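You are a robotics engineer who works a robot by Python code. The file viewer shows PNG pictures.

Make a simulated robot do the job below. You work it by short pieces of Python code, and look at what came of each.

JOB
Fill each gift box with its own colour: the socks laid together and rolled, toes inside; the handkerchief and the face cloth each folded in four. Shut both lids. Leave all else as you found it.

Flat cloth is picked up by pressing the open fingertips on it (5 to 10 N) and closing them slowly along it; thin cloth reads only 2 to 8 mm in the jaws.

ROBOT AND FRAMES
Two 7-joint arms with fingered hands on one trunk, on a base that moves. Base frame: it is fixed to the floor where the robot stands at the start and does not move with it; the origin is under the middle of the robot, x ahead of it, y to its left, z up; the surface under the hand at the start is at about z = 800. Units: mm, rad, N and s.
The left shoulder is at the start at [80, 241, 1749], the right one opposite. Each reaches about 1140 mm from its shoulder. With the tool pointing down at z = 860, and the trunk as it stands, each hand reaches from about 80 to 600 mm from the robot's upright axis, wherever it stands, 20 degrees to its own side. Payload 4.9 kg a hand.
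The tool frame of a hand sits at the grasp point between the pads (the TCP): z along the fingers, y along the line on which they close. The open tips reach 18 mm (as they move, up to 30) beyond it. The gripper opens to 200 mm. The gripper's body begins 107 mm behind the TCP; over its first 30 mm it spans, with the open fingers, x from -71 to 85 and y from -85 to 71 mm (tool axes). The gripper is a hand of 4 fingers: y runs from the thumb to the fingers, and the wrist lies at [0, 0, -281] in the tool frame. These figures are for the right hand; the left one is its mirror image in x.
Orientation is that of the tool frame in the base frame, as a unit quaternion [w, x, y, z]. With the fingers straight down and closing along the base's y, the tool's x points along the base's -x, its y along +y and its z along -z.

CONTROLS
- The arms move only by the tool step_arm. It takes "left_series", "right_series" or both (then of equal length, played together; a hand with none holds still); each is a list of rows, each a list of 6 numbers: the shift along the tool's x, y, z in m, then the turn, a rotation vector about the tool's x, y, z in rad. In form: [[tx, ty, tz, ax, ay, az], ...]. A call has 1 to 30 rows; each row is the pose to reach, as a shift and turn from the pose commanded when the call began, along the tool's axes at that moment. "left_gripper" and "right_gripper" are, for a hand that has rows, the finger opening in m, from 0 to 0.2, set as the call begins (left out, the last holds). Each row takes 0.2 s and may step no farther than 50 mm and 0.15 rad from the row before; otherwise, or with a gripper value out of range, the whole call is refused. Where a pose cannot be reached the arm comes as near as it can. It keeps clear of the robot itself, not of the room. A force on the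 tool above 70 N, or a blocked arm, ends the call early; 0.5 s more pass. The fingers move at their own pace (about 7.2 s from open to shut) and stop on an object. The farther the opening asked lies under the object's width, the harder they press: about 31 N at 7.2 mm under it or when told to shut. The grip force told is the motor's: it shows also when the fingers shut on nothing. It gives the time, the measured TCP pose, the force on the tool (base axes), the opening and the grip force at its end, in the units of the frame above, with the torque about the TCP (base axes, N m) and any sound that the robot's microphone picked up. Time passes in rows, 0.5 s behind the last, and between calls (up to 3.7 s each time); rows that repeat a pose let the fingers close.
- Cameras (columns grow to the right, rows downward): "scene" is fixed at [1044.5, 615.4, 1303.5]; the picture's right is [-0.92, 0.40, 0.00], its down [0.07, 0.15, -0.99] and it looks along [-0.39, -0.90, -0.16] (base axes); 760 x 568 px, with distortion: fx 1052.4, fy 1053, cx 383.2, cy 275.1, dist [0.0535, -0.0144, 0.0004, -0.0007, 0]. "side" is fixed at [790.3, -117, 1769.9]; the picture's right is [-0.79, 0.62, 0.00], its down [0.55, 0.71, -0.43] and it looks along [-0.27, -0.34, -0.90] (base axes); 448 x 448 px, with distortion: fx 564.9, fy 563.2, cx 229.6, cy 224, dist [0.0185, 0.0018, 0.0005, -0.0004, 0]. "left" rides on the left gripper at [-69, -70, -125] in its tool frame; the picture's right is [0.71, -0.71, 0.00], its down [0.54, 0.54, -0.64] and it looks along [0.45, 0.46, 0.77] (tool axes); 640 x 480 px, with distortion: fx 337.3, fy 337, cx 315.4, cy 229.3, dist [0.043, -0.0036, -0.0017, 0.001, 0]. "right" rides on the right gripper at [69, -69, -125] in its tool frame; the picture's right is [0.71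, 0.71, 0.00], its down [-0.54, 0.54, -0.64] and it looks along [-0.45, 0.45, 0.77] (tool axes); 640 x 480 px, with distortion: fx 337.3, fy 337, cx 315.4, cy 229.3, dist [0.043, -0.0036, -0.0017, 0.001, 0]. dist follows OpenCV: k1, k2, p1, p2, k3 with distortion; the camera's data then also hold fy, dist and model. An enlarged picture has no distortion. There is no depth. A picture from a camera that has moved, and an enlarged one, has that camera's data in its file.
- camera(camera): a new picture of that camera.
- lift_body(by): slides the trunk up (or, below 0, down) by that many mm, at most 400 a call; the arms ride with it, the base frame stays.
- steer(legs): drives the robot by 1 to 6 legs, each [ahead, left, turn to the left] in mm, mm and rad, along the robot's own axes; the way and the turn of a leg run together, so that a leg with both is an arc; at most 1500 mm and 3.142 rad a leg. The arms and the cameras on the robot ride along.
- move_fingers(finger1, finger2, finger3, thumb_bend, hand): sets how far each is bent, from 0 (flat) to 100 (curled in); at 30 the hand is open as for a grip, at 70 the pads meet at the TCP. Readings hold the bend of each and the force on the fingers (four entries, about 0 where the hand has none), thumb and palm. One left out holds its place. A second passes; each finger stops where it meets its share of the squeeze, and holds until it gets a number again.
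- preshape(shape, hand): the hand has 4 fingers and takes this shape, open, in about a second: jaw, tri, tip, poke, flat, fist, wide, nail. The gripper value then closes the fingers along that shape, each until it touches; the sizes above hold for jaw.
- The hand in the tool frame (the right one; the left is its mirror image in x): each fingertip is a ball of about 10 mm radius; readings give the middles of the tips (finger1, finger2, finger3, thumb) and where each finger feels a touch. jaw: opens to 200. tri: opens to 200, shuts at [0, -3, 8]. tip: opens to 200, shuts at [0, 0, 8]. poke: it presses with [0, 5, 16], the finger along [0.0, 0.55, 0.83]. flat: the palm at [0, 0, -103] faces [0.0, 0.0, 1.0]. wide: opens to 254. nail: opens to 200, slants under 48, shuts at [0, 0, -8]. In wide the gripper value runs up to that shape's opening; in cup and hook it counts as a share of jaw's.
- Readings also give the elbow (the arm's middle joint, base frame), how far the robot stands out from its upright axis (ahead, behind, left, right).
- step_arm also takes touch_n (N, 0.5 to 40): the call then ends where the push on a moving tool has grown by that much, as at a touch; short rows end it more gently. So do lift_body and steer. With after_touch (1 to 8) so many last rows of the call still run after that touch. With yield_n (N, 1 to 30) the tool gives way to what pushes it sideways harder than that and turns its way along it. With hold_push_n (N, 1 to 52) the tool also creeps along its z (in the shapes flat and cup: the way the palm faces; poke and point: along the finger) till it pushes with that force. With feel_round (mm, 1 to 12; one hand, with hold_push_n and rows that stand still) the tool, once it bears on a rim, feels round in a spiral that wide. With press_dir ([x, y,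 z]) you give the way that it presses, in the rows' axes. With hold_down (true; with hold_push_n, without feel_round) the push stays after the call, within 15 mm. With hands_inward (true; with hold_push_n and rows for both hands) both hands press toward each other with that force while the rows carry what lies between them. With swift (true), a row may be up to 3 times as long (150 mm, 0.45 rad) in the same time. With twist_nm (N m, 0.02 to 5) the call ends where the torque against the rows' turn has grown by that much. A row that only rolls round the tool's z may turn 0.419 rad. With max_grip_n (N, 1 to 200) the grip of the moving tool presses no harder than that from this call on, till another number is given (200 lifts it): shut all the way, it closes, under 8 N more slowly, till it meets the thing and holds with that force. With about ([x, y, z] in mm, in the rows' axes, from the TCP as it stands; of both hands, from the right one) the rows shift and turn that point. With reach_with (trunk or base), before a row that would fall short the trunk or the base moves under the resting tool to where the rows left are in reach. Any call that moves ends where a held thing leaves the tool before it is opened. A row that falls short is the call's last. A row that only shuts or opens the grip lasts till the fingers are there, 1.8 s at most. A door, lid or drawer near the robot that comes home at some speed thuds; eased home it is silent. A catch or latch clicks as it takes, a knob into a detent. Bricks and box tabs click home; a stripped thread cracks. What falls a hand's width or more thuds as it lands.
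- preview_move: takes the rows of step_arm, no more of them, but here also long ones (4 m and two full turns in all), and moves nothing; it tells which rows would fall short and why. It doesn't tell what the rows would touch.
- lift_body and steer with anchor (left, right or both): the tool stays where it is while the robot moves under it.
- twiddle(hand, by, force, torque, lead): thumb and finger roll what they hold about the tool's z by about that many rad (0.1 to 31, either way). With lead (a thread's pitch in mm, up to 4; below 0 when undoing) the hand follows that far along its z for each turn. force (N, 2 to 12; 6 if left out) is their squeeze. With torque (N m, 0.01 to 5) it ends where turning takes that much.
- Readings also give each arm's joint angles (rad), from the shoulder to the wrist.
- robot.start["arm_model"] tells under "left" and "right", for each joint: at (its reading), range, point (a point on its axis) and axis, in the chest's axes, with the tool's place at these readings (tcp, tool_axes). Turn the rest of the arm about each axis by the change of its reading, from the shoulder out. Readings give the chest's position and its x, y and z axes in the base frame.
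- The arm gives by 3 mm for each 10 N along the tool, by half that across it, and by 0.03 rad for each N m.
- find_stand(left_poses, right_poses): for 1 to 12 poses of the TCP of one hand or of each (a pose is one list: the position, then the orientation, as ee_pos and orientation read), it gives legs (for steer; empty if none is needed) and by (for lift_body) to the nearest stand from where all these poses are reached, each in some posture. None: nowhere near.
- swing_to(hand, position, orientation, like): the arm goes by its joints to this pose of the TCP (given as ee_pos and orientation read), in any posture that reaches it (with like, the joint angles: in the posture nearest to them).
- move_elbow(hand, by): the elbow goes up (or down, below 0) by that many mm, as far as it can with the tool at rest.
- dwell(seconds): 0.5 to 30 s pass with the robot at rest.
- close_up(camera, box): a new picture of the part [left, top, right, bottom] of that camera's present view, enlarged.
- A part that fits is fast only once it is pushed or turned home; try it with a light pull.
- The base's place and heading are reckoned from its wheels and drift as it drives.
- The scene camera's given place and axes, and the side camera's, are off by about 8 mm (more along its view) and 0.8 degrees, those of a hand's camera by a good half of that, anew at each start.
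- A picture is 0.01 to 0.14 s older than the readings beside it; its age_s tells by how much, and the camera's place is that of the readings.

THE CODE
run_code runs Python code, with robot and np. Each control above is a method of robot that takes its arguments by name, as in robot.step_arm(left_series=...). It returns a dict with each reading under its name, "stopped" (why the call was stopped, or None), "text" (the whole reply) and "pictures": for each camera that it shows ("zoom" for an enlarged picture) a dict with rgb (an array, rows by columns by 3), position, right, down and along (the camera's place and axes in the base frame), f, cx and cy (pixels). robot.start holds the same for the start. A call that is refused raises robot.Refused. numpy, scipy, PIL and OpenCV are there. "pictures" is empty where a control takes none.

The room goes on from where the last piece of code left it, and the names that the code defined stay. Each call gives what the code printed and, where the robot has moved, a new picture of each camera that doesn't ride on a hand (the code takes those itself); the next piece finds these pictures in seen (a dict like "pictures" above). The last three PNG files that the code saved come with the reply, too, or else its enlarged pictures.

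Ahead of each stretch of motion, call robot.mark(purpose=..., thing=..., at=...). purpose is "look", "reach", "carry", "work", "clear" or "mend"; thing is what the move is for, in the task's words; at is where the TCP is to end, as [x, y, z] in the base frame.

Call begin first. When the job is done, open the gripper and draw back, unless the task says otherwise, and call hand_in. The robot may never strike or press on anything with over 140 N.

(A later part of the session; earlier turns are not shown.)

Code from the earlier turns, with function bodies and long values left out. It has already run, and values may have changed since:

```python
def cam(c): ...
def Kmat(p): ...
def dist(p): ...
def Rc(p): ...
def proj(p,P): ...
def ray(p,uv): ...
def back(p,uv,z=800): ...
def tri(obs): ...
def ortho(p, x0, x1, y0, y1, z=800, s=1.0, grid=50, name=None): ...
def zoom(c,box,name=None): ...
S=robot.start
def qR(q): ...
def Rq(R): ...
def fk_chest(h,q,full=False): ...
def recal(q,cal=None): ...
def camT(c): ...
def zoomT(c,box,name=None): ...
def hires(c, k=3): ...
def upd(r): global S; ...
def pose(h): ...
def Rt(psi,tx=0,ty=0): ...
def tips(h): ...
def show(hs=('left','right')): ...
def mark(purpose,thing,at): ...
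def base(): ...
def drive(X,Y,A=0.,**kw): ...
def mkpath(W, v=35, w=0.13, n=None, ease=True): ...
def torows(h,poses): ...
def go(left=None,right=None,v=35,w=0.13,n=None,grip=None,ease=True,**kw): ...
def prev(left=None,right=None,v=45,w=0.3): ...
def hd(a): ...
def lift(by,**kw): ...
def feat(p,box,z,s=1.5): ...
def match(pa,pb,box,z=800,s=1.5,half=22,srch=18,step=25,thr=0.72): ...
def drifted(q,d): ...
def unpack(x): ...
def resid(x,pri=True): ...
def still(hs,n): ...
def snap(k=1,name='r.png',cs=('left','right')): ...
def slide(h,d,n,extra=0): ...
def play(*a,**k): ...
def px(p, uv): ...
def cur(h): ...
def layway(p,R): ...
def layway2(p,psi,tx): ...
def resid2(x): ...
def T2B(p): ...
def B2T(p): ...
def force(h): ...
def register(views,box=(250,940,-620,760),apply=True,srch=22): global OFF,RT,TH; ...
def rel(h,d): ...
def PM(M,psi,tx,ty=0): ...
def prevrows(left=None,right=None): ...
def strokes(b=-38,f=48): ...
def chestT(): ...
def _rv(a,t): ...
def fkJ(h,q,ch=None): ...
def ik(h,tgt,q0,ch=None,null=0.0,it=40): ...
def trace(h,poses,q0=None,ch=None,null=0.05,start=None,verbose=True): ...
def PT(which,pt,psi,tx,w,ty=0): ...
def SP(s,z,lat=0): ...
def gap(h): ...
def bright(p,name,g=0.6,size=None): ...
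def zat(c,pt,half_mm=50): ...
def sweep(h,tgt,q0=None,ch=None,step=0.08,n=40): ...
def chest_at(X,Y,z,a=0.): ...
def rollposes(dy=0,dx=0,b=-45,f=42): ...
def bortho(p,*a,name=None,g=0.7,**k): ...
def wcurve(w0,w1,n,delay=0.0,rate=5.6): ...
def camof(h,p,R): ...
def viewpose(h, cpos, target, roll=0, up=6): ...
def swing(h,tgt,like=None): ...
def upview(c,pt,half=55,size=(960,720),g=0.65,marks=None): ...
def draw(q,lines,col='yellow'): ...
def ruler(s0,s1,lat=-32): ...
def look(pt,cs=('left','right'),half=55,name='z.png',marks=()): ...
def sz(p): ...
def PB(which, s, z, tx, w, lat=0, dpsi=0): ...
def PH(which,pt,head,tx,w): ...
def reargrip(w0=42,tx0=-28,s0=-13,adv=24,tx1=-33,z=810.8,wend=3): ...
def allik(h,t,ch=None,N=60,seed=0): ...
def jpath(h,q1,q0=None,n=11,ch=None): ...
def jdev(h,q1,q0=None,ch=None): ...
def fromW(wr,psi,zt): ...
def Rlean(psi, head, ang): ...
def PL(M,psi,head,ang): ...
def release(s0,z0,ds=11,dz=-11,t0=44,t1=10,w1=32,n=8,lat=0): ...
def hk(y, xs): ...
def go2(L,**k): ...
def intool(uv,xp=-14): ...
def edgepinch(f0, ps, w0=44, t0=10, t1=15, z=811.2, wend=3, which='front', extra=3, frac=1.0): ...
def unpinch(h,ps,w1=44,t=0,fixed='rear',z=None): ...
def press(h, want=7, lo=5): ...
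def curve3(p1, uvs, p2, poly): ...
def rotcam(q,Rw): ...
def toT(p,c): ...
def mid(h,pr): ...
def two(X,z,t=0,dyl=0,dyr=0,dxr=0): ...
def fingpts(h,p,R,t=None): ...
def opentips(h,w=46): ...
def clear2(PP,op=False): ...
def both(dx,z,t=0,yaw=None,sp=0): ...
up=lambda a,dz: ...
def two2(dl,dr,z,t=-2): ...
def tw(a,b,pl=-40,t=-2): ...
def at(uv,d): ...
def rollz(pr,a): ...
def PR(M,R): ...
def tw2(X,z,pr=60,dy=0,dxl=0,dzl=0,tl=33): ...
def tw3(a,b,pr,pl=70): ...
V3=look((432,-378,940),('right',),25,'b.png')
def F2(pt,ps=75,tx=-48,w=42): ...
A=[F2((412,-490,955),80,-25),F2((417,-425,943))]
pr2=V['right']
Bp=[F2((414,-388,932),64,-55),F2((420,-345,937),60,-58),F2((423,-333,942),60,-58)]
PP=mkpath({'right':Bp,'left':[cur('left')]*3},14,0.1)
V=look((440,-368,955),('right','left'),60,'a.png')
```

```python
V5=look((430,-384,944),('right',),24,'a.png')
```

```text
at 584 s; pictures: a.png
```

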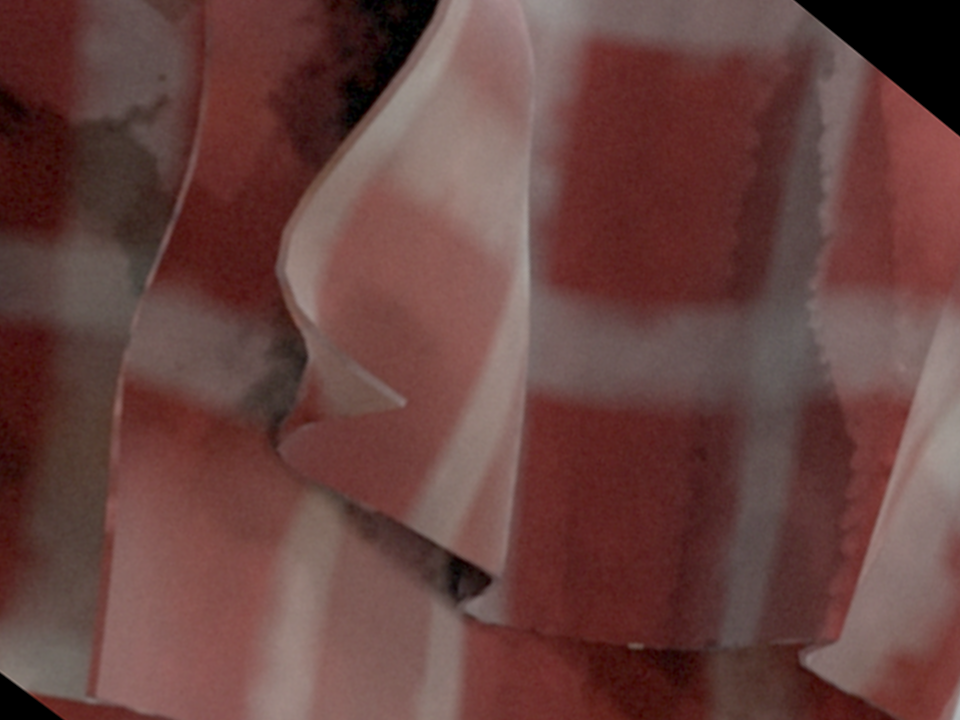

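```python
Rr=[F2((392,-345,938),58,-55),PM((365,-440,950),40,-35,15),PM((370,-540,1040),0,0,50)]
r=prev(None,Rr)
PP=mkpath({'right':Rr,'left':[cur('left')]*3},35,0.14)
print(clear2(PP))
o=trace('right',PP['right'][::3]+[PP['right'][-1]])
# reach in the red box from base (-10,125): emulate by shifting the targets
def sh(W,b):
    x,y,a=base();return [(np.asarray(p)-np.r_[b[0]-x,b[1]-y,0],R) for p,R in W]
Wb=[PM((620,330,1030),-90,0),PM((750,435,1030),-90,0),PM((750,435,940),-90,15),PM((750,452,910),-90,21),PM((750,350,873),-90,24)]
o=trace('left',sh(Wb,(-10,125)))
print()
o=trace('left',sh([PM((690,700,900),-135,0),PM((690,700,810),-135,0)],(-10,125)))
```

```text
every row is in reach
right fingertips at the last pose, as now bent (base frame): [[155.0, -568.0, 1165.0], [153.0, -652.0, 1040.0], [80.0, -741.0, 942.0], [97.0, -628.0, 1040.0]]
[39, 37, 46, 64, 85, 83, 74, 70, 70, 74, 88, 101, 106]
0 [ 1.62  0.96 -2.47  2.16  0.7  -0.36 -0.17] mg 0.09 j3 e 0.000 el [  32. -870. 1199.]
1 [ 1.57  1.16 -2.38  2.32  0.76 -0.64  0.18] mg 0.18 j3 e 0.000 el [  54. -917. 1273.]
2 [ 1.49  1.37 -2.29  2.29  1.27 -0.58  0.23] mg 0.27 j4 e 0.000 el [  92. -948. 1365.]
3 [ 1.55  1.43 -2.19  2.2   1.85 -0.69  0.08] mg 0.32 j1 e 0.000 el [  69. -958. 1393.]
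4 [ 1.59  1.44 -2.14  2.12  2.12 -0.82  0.09] mg 0.28 j1 e 0.000 el [  52. -961. 1402.]
5 [ 1.58  1.45 -2.14  2.12  2.13 -0.81  0.08] mg 0.28 j1 e 0.000 el [  55. -961. 1407.]
0 [ 0.74  1.66 -2.02  1.88  1.52 -1.12 -0.45] mg 0.51 j2 e 0.000 el [ 372.  239. 1501.]
1 [ 0.75  1.55 -1.91  1.43  1.6  -1.23 -0.89] mg 0.61 j2 e 0.000 el [ 371.  240. 1457.]
2 [ 0.58  1.45 -2.02  1.32  1.36 -1.29 -0.74] mg 0.54 j3 e 0.000 el [ 406.  178. 1406.]
3 [ 0.55  1.38 -2.03  1.25  1.25 -1.35 -0.72] mg 0.54 j3 e 0.000 el [ 408.  161. 1376.]
4 [ 0.34  1.28 -1.98  1.11  1.19 -1.41 -0.63] mg 0.58 j3 e 0.000 el [ 430.   70. 1335.]

0 [ 0.99  1.45 -2.12  1.17  1.67 -1.02 -2.18] mg 0.44 j3 e 0.000 el [ 286.  315. 1403.]
1 [ 0.95  1.25 -2.04  0.96  1.55 -1.01 -2.27] mg 0.52 j3 e 0.000 el [ 290.  283. 1320.]
at 584 s; pictures: scene, side
```

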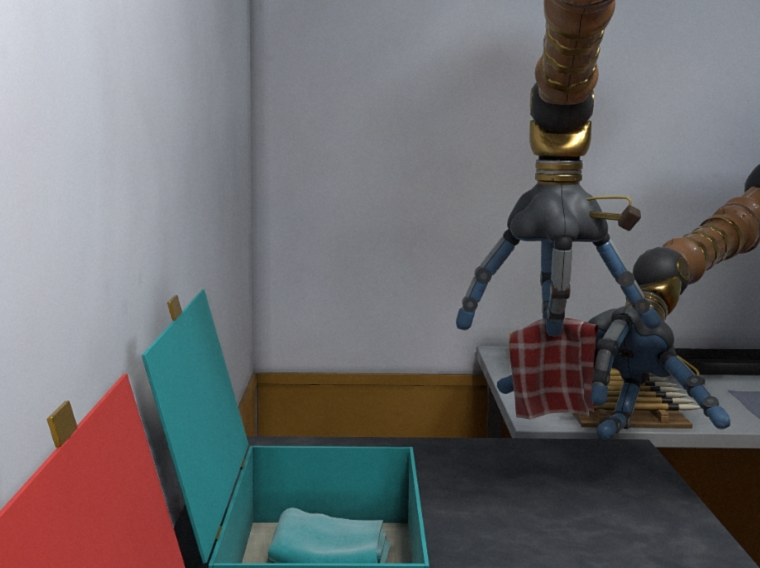

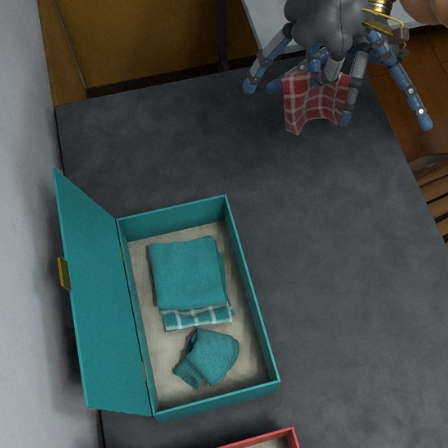

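```python
Rr=[F2((394,-352,930),58,-55),PM((368,-445,940),40,-35,15),PM((380,-540,1040),0,0,45)]
PP=mkpath({'right':Rr,'left':[cur('left')]*3},35,0.14)
print(clear2(PP))
mark('clear','red handkerchief',Rr[-1][0])
r=play({'right':PP['right']})
show()
P=snap(3)
V=look((470,-370,970),('scene','left'),90,'a.png')
```

```text
[45, 47, 54, 70, 91, 82, 69, 62, 60, 63, 75, 86, 92]
t 586.8 stopped None
left [ 478.8 -365.2 1037.1] psi -90.3 z [-0.  0. -1.] F [ 0.7  0.5 -0.7] w 0.0 gf 14.4 ff [0.1, 0.1, 0.0, 0.0, 0.0, 0.1]
   tips [[-128.0, -0.1, 1.2], [0.4, 9.6, 9.0], [115.9, -0.2, 5.4], [0.3, -8.4, 9.2]] q [0.175, 1.686, -2.042, 1.859, 1.546, -1.086, 0.079] el [ 463.    4. 1513.]
right [ 380.5 -545.3 1046.4] psi 0.2 z [-0.    0.7  -0.71] F [2.8 0.4 0.5] w 41.4 gf 0.1 ff [0.1, 0.0, 0.0, 0.1, 0.0, 0.0]
   tips [[146.0, -0.5, -13.4], [0.7, 30.9, 7.7], [-146.4, -0.9, -12.8], [0.5, -30.4, 7.5]] q [1.632, 1.321, -2.018, 2.166, 1.85, -0.972, 0.333] el [  36. -953. 1353.]
at 587 s; pictures: scene, side, r.png, a.png
```

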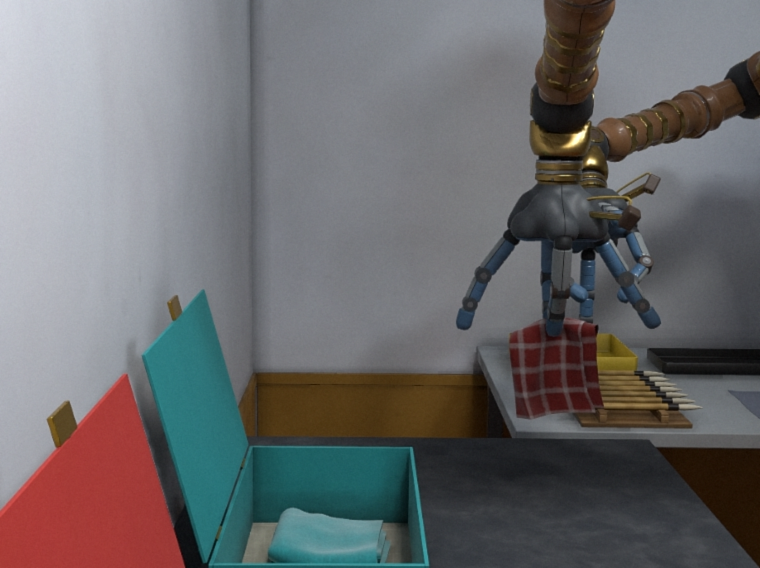

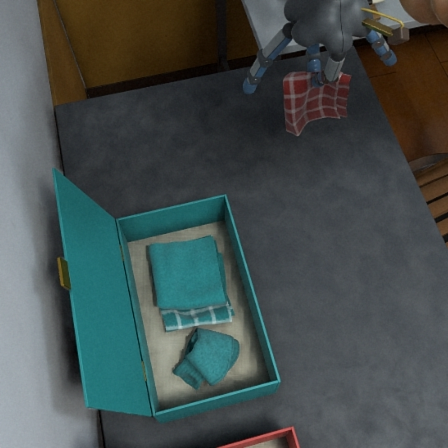

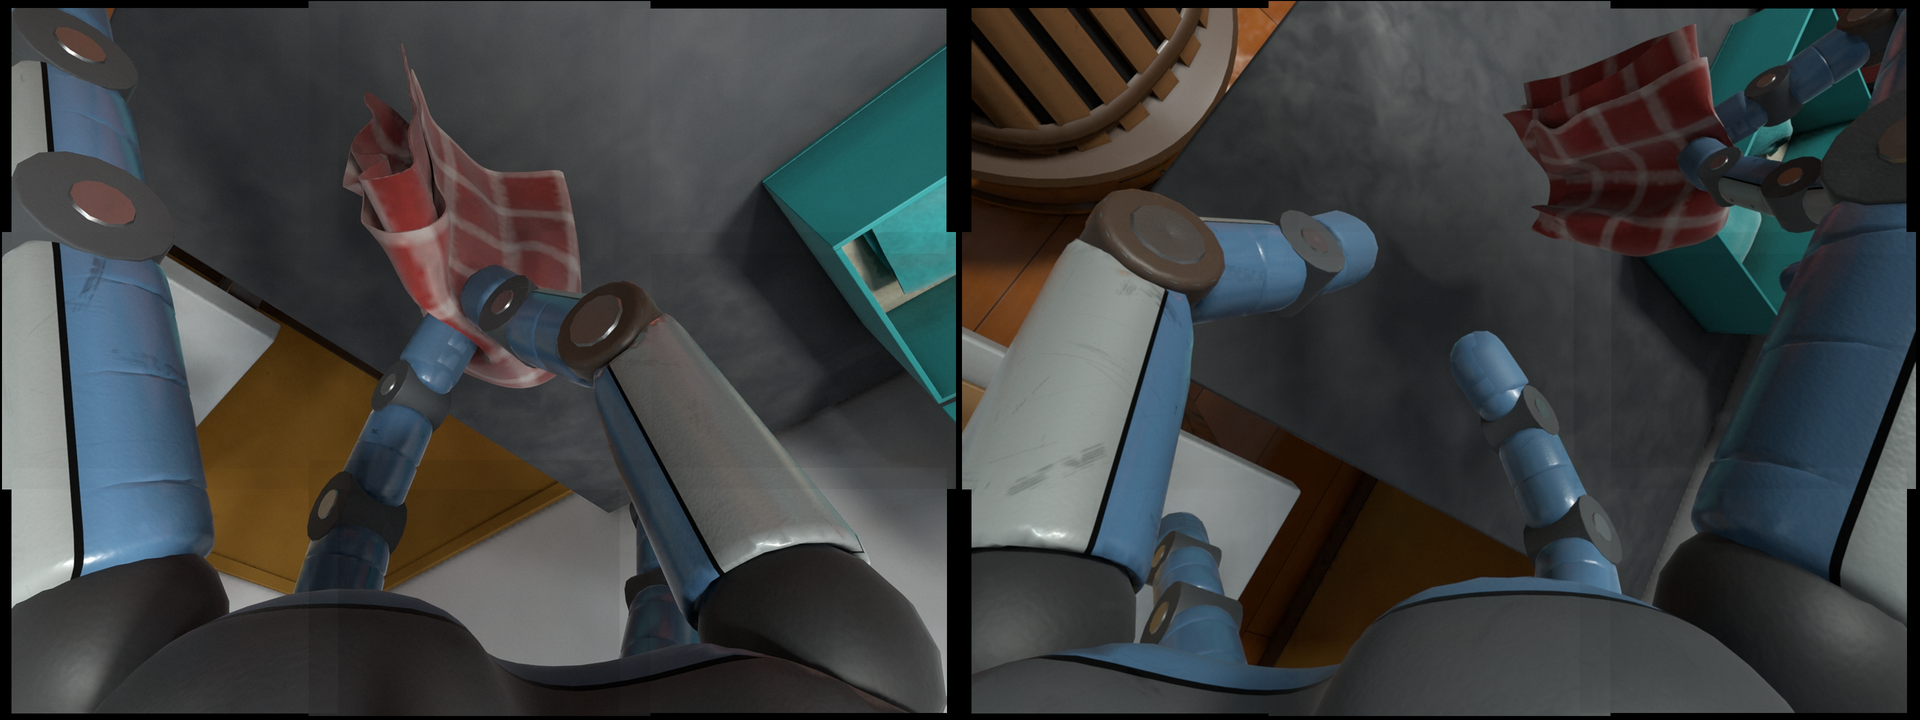

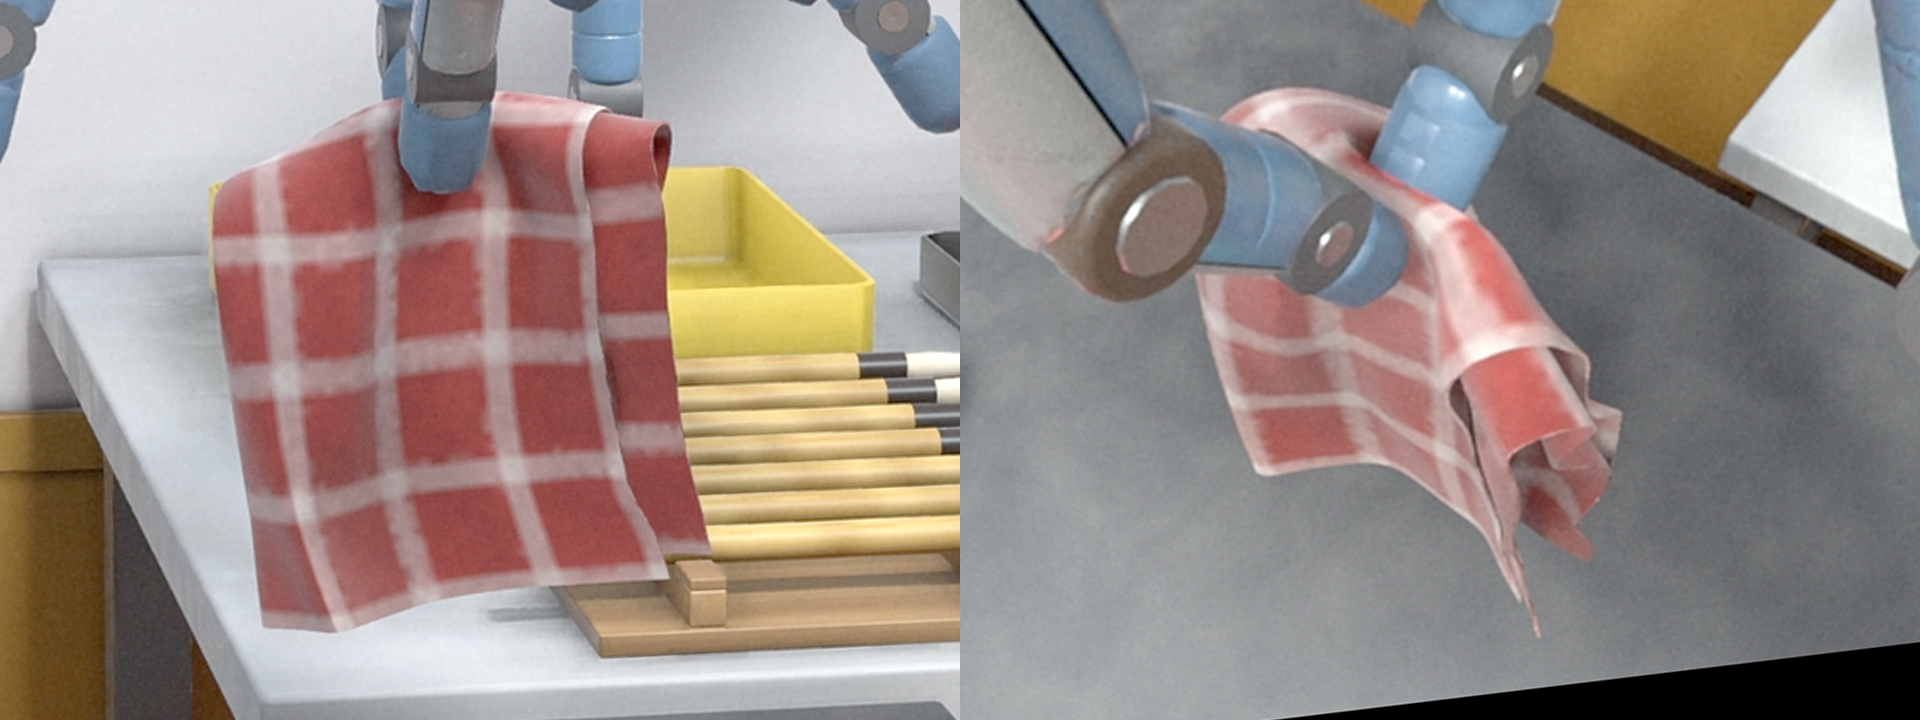

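```python
V=look((470,-375,970),('right',),80,'a.png')
mark('carry','red handkerchief',(529,42,1038))
r=drive(-10,125)
P=snap(3);register([P['left'],P['right']]);show();print(base())
```

```text
base [-11.549 119.665   0.   ] None
register n 89 inl 67 shift [ 2.2 -0.7 -4.1] at [ 565. -226.] spread [ 98. 196.]
t 589.2 stopped None
left [ 528.9   32.4 1037.1] psi -90.9 z [-0. -0. -1.] F [0.7 0.9 0.8] w 0.0 gf 13.6 ff [0.1, 0.0, 0.0, 0.0, 0.1, 0.0]
   tips [[-128.0, -0.1, 1.2], [0.4, 9.6, 9.0], [115.9, -0.2, 5.4], [0.3, -8.4, 9.2]] q [0.173, 1.684, -2.042, 1.857, 1.546, -1.086, 0.079] el [ 516.  399. 1513.]
right [ 428.4 -146.4 1046. ] psi -0.4 z [ 0.    0.7  -0.71] F [1.7 1.7 0.7] w 41.4 gf 0.0 ff [0.0, 0.0, 0.0, 0.0, 0.1, 0.0]
   tips [[146.0, -0.5, -13.4], [0.7, 30.9, 7.7], [-146.4, -0.9, -12.8], [0.5, -30.4, 7.5]] q [1.634, 1.321, -2.019, 2.164, 1.85, -0.974, 0.328] el [  79. -552. 1352.]
(np.float64(-7.936450505896588), np.float64(121.31694598319291), np.float64(-0.0040358778771533155))
at 591 s; pictures: scene, side, a.png, r.png
```

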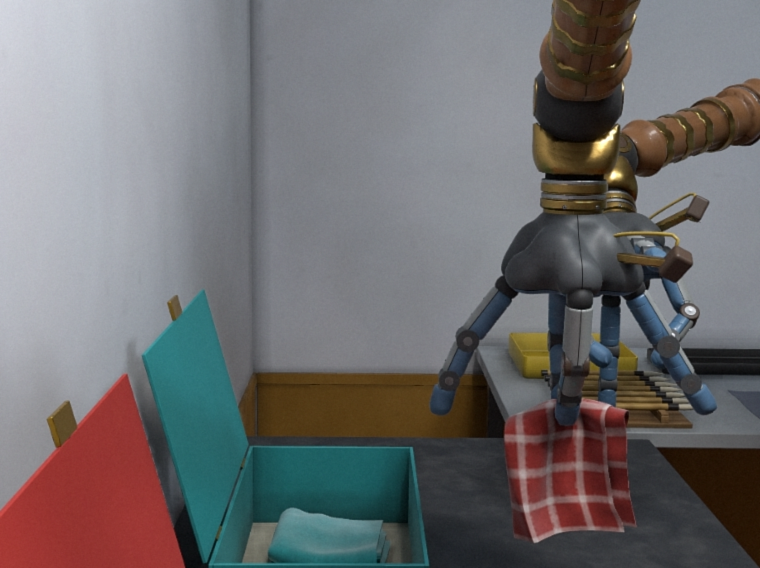

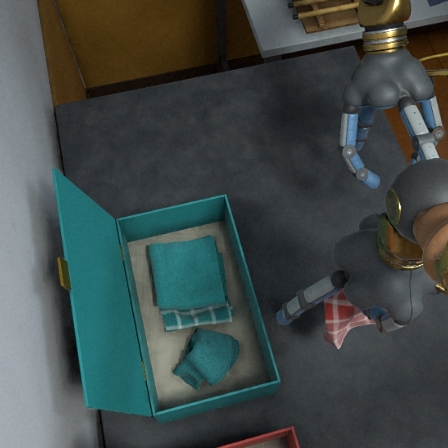

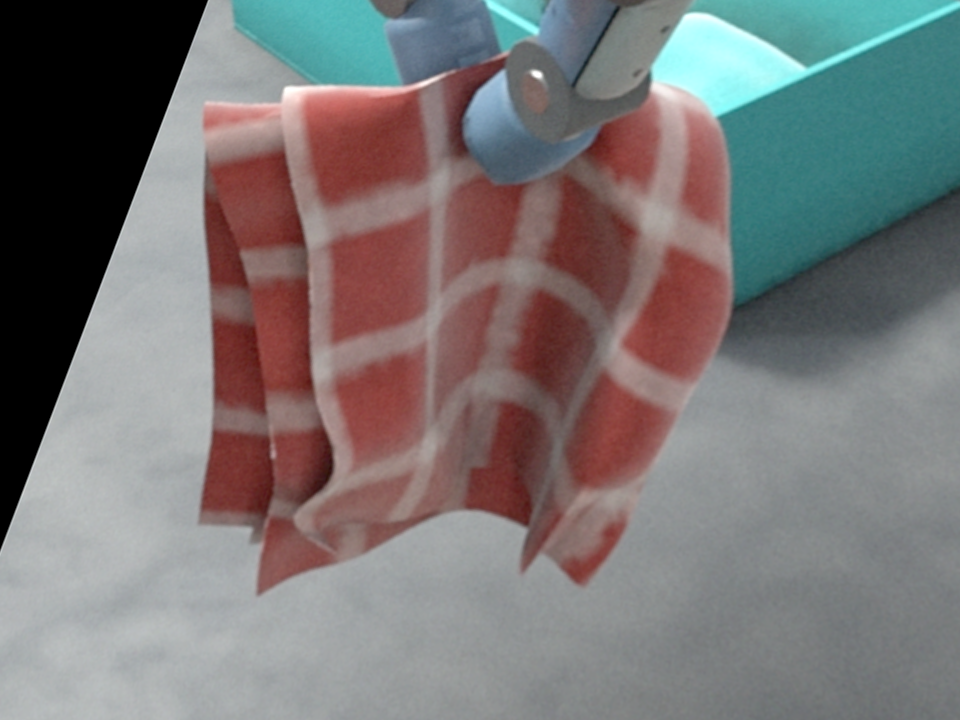

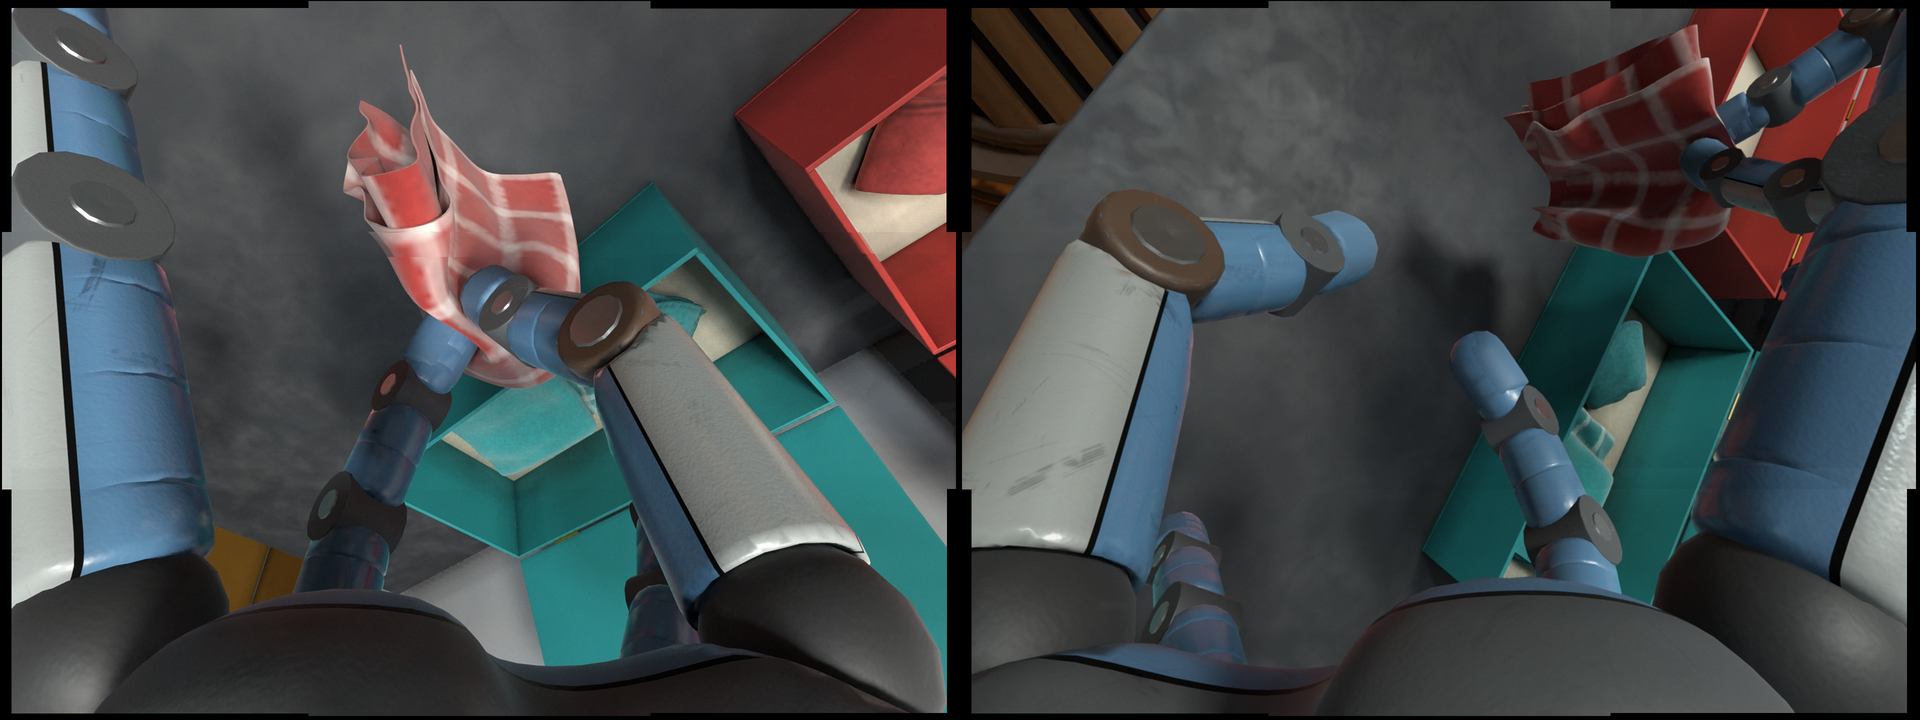

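```python
mark('carry','red handkerchief',(745,432,1038))
r=upd(robot.move_fingers(finger1=46,finger3=46,hand='left'))
r=go(left=[PM((600,250,1035),-90,0),PM((742,432,1030),-89,0)],v=38)
show(['left']);print(np.round(tips('left')))
P=snap(3)
a=bortho(P['left'],600,920,100,560,z=896,s=2.5,grid=20,name='b.png')
```

```text
t 595.8 stopped None
left [ 741.9  432.7 1037. ] psi -89.2 z [-0.  0. -1.] F [ 0.6 -0.4  1. ] w 108.4 gf 0.0 ff [0.0, 0.1, 0.0, 0.0, 0.1, 0.0]
   tips [[-122.4, 0.5, 3.7], [0.4, 9.6, 9.0], [71.5, 0.4, 8.0], [0.3, -8.4, 9.2]] q [0.735, 1.686, -2.086, 1.489, 1.744, -1.07, -0.874] el [ 427.  631. 1511.]
[[ 620.  430. 1033.]
 [ 742.  423. 1028.]
 [ 813.  433. 1029.]
 [ 742.  441. 1028.]]
at 597 s; pictures: scene, side, r.png, b.png
```

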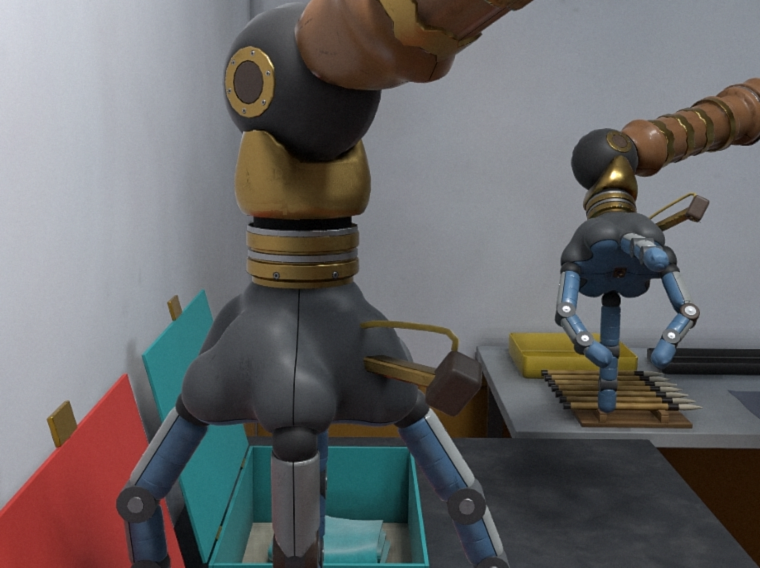

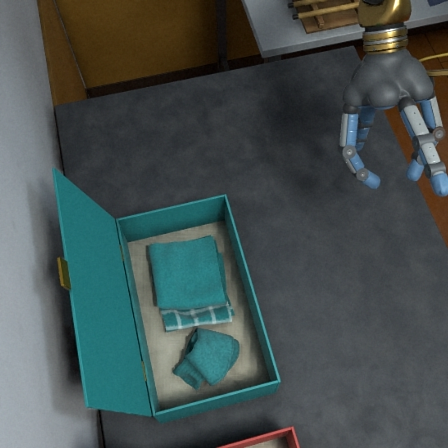

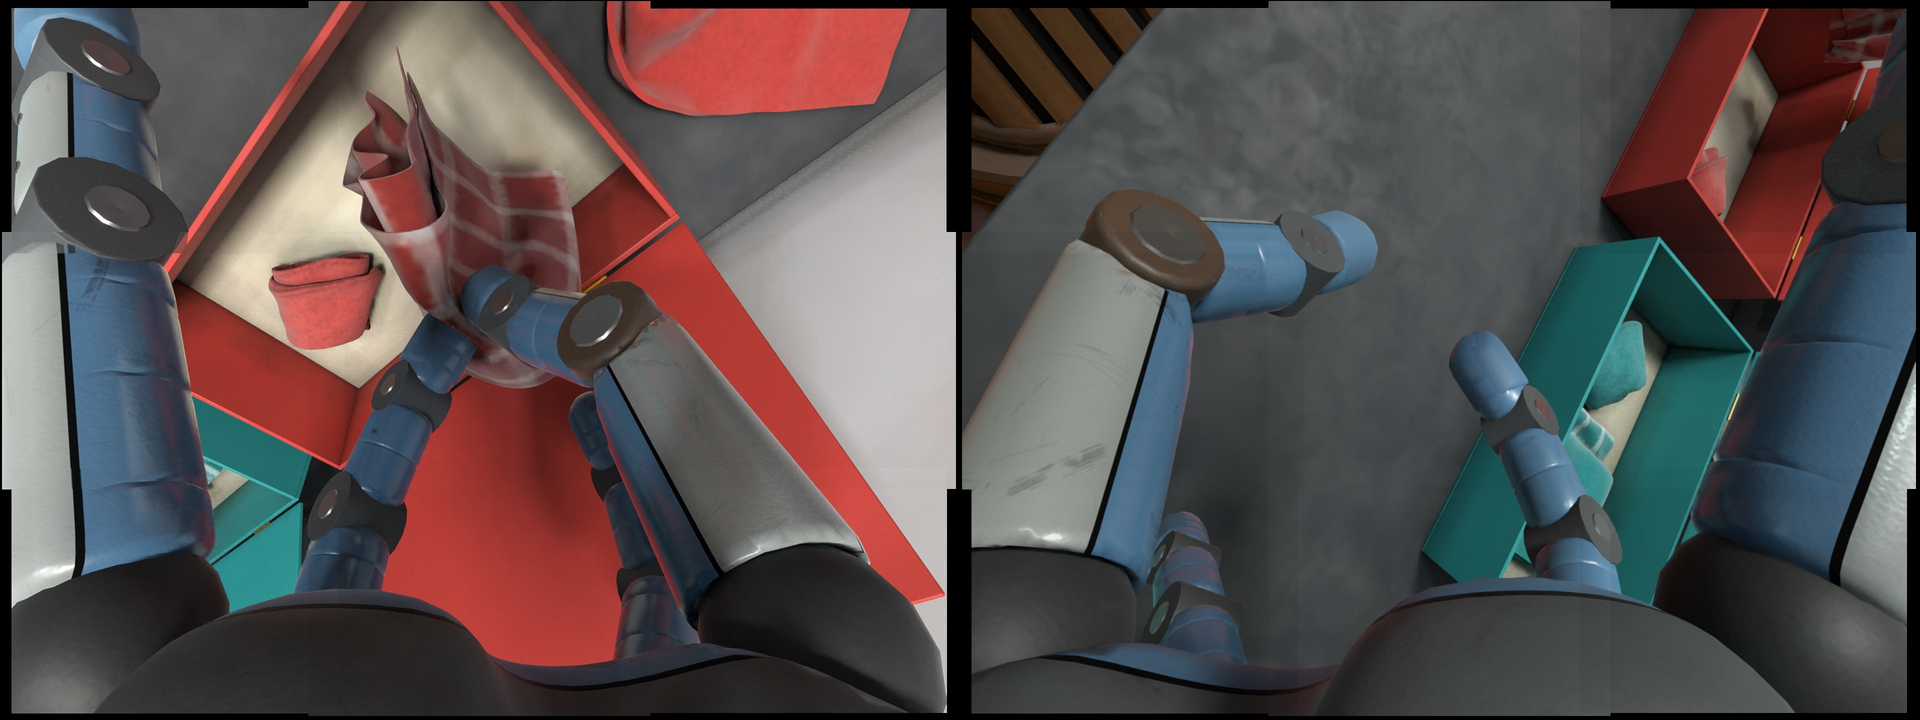

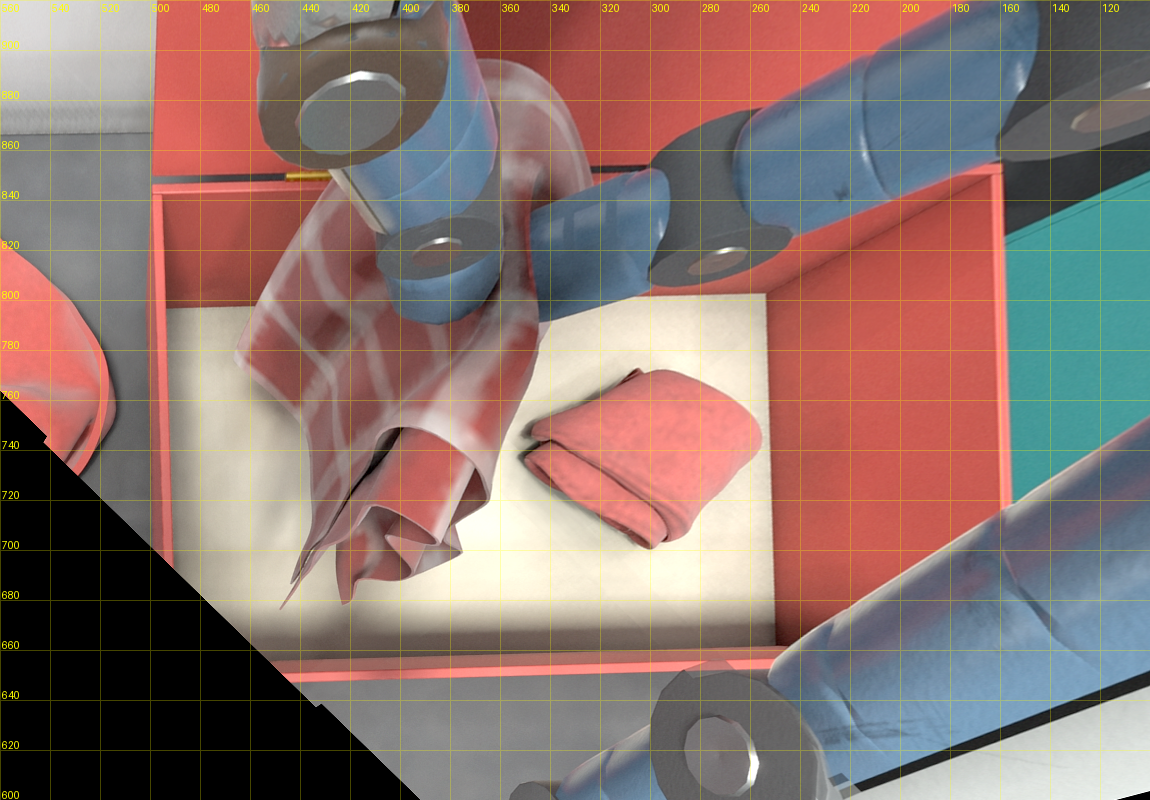

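```python
print(S['left_bend'],S['left_finger forces'],S['left_shape'],S.get('left_touch'))
r=robot.camera(camera='scene');print(r['text'][:1500])
```

```text
[20.0, 70.0, 46.0, 70.0] [0.0, 0.1, 0.0, 0.0, 0.1, 0.0] fingers [[-96.2, 0.4, -25.5], None, [93.3, 1.9, -27.5], None]
taken
at 597 s; pictures: none, as the robot has not moved
```

```python
r=upd(robot.move_fingers(finger1=47,hand='left'));print(r['text'][:600])
print(S['left_bend']);show(['left'])
V=look((742,432,990),('left',),120,'a.png')
```

```text
time_s: 598.2
left_ee_pos: [851.6, 104.8, 1036.1]
left_orientation: [0.003, 0.981, -0.196, 0.0]
left_wrist_force: [1.3, -0.7, 0.4]
left_mean force: [1.36, -0.51, 0.4]
left_torque: [-0.09, 0.22, 0.02]
left_grip_width: 81.4
left_finger_force: 0.0
left_shape: fingers
left_bend: [35.0, 70.0, 46.0, 70.0]
left_finger forces: [0.1, 0.1, 0.0, 0.0, 0.1, 0.1]
left_fingertips: [[-95.3, 0.4, 12.8], [0.4, 9.6, 9.0], [70.4, -0.4, 7.8], [0.3, -8.4, 9.2]]
left_joint angles: [0.738, 1.682, -2.082, 1.485, 1.747, -1.07, -0.881]
left_elbow: [641.0, 414.0, 1510.0]
right_ee_pos: [332.2, -303.6, 1045.7]
right_orient
[35.0, 70.0, 46.0, 70.0]
t 598.2 stopped None
left [ 742.2  432.8 1036.1] psi -89.2 z [ 0.   -0.01 -1.  ] F [ 1.5 -0.1  0.4] w 81.4 gf 0.0 ff [0.1, 0.1, 0.0, 0.0, 0.1, 0.1]
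   tips [[-95.3, 0.4, 12.8], [0.4, 9.6, 9.0], [70.4, -0.4, 7.8], [0.3, -8.4, 9.2]] q [0.738, 1.682, -2.082, 1.485, 1.747, -1.07, -0.881] el [ 426.  633. 1510.]
at 598 s; pictures: scene, side, a.png
```

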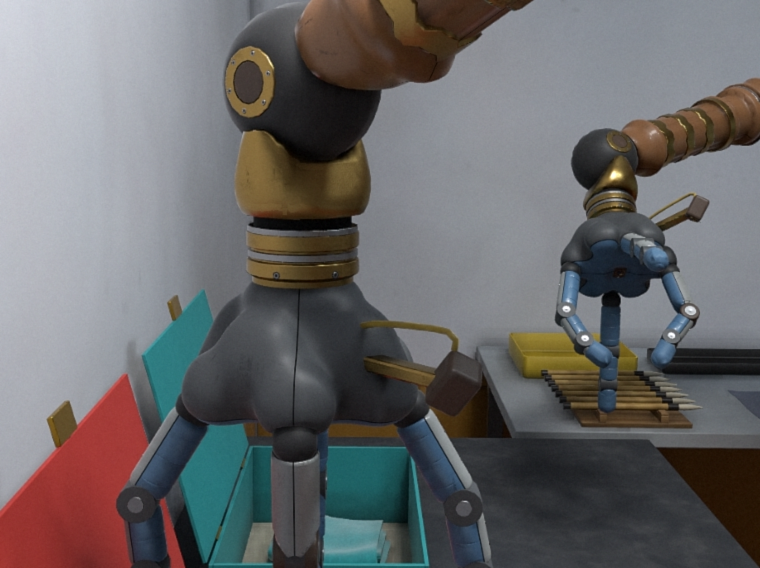

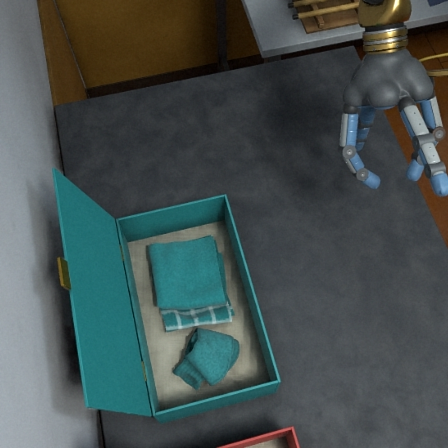

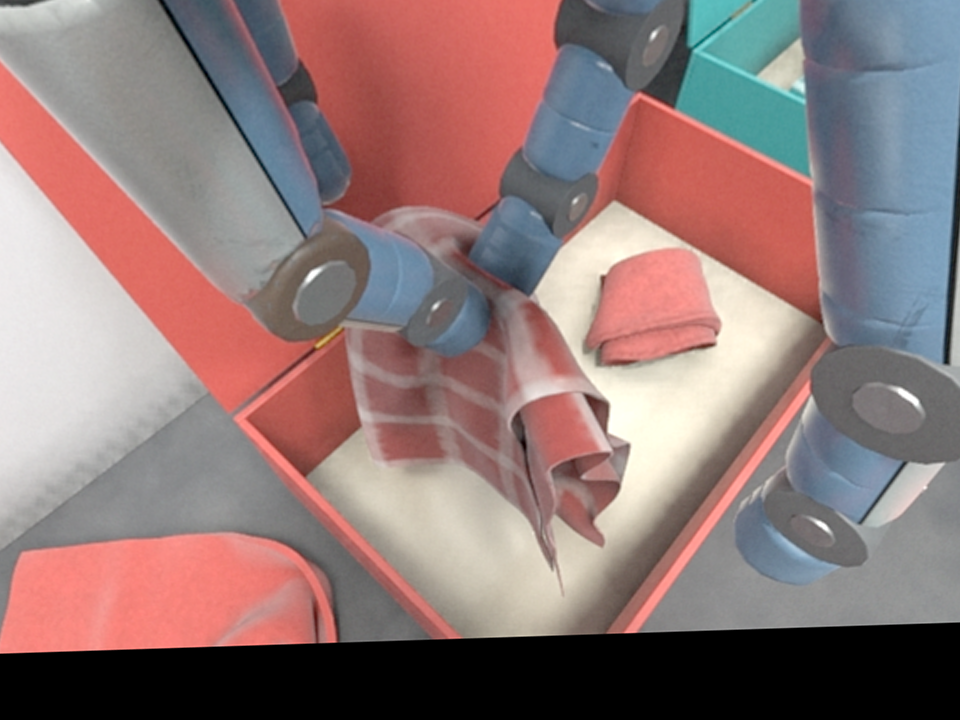

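```python
r=upd(robot.move_fingers(finger1=48,finger3=49,hand='left'))
print(S['left_bend']);show(['left'])
V=look((742,432,990),('left',),120,'a.png')
```

```text
[40.0, 70.0, 49.0, 75.0]
t 599.5 stopped None
left [ 742.2  432.8 1036.2] psi -89.2 z [ 0.   -0.01 -1.  ] F [ 1.5 -0.1  0.3] w 69.5 gf 0.0 ff [0.1, 0.0, 0.0, 0.0, 0.0, 0.1]
   tips [[-84.5, 0.0, 12.7], [0.0, 9.1, 8.8], [62.8, 0.8, 8.6], [0.3, -10.2, 10.4]] q [0.738, 1.682, -2.082, 1.485, 1.747, -1.07, -0.881] el [ 426.  633. 1510.]
at 600 s; pictures: scene, side, a.png
```

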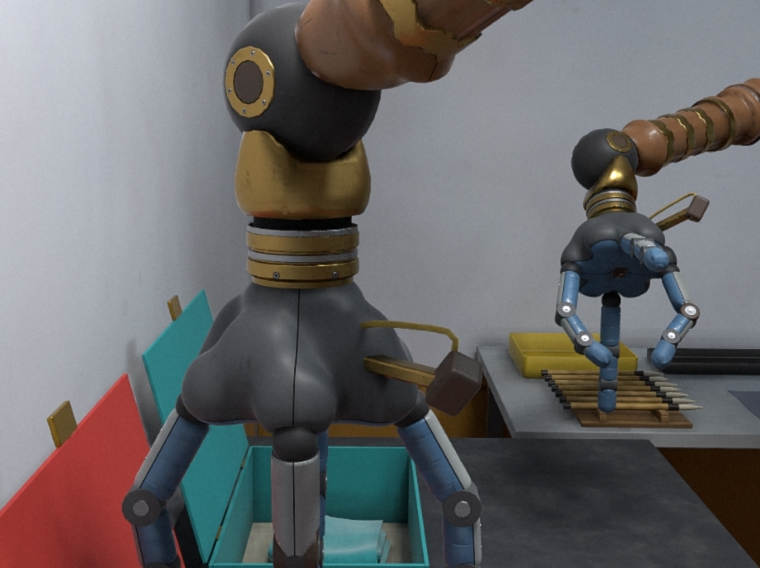

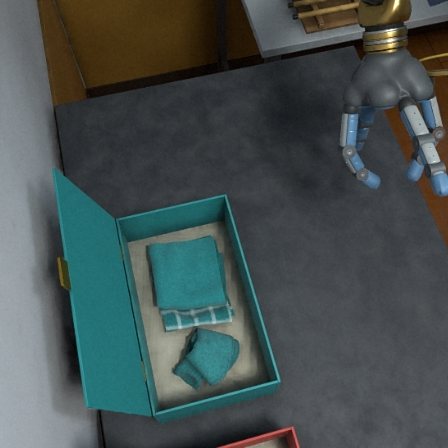

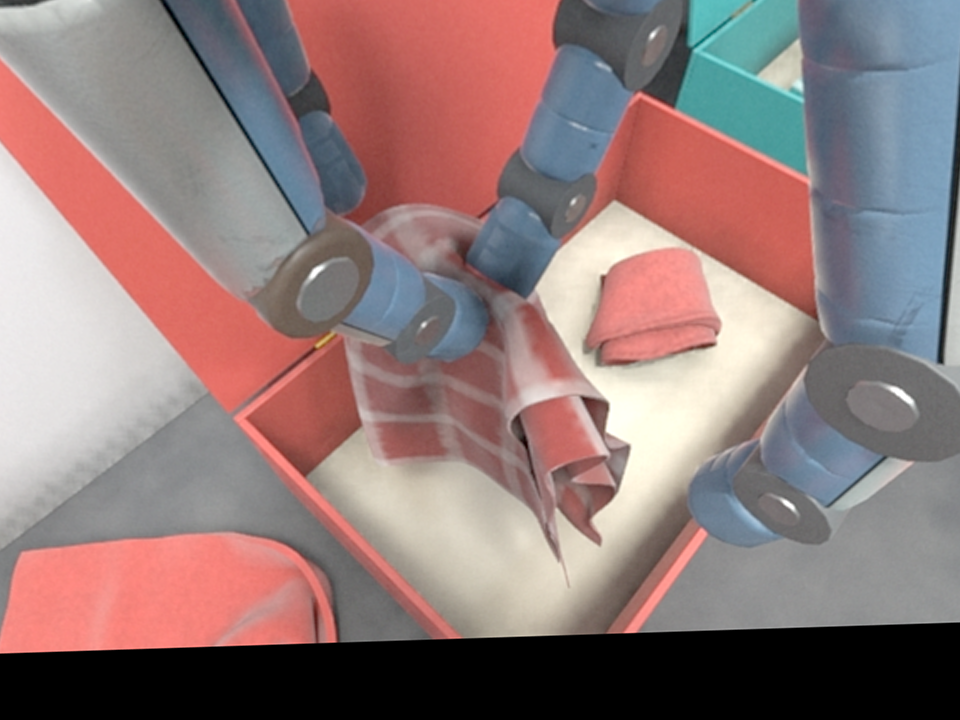

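```python
r=upd(robot.move_fingers(finger1=50,hand='left'))
print(S['left_bend']);show(['left'])
V=look((742,432,990),('left',),120,'a.png')
```

```text
[46.0, 70.0, 49.0, 75.0]
t 601.0 stopped None
left [ 742.2  432.8 1036.2] psi -89.2 z [ 0.   -0.01 -1.  ] F [1.4 0.1 0.3] w 53.3 gf 0.1 ff [0.0, 0.1, 0.1, 0.0, 0.0, 0.0]
   tips [[-67.8, -0.6, 10.8], [0.0, 9.1, 8.8], [62.8, 0.8, 8.6], [0.3, -10.2, 10.4]] q [0.738, 1.682, -2.082, 1.485, 1.747, -1.07, -0.881] el [ 426.  633. 1510.]
at 601 s; pictures: scene, side, a.png
```

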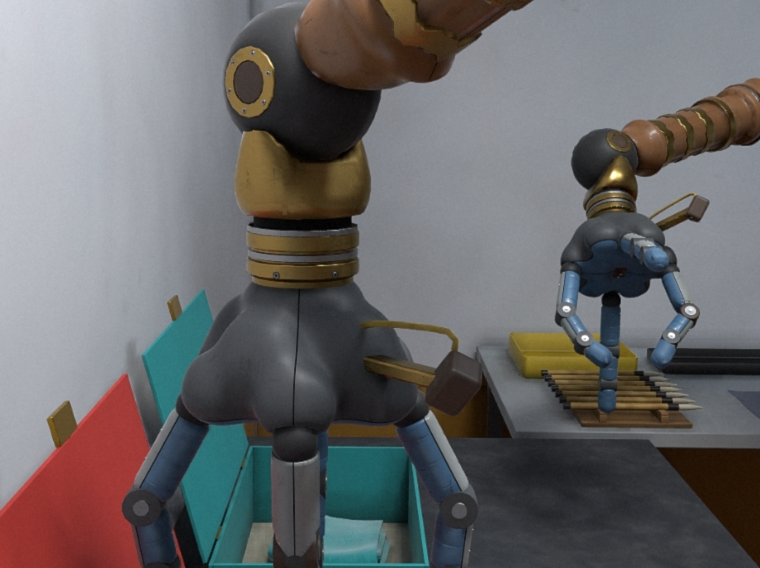

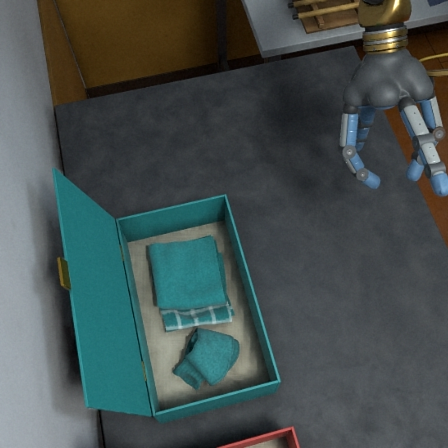

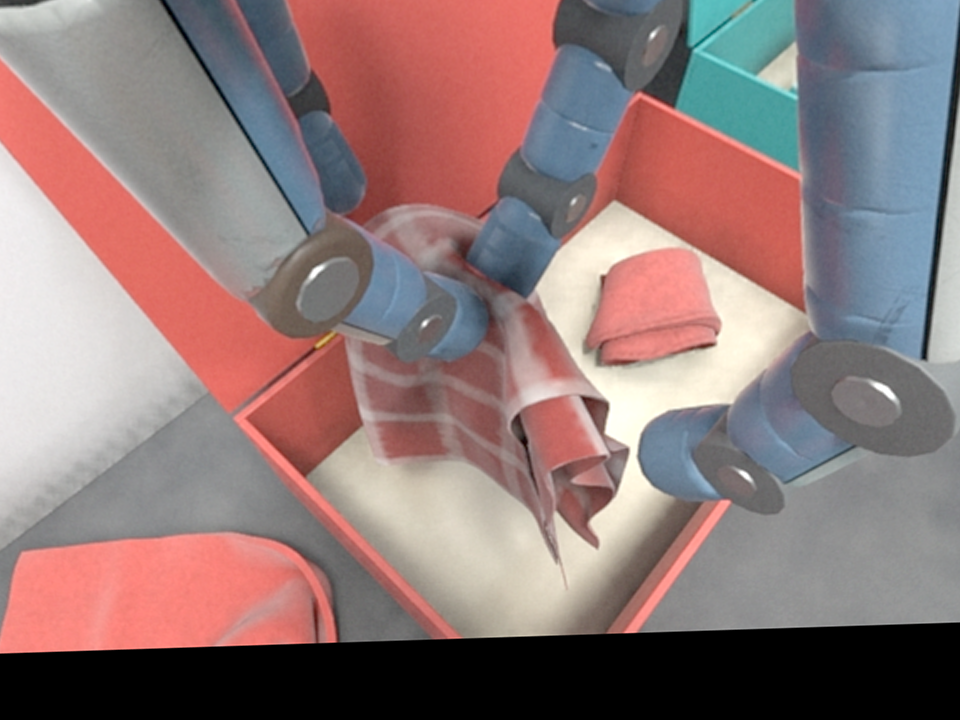

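```python
ps=-88.6
W=[PM((750,446,990),ps,7),PM((750,452,938),ps,18),PM((750,450,919),ps,21)]
W2=[PM((750,440,909),ps,22),PM((750.5,420,902),ps,24),PM((751,395,892),ps,24),PM((751.5,370,881),ps,24),PM((752,350,874),ps,24)]
mark('carry','red handkerchief',W2[-1][0])
r=go(left=W+W2,v=13,w=0.08)
show(['left'])
V=look((750,400,830),('left','right'),130,'a.png')
```

```text
t 605.2 stopped None
left [752.2 346.5 881.4] psi -88.3 z [-0.02  0.41 -0.91] F [ 0.4  2.4 -0.3] w 45.4 gf 0.1 ff [0.0, 0.0, 0.1, 0.0, 0.0, 0.1]
   tips [[-59.1, -0.2, 8.0], [-0.3, 10.4, 9.2], [62.8, 0.8, 8.6], [-0.7, -8.9, 8.9]] q [0.304, 1.398, -2.189, 1.126, 1.403, -1.283, -0.572] el [ 497.  456. 1380.]
at 605 s; pictures: scene, side, a.png
```

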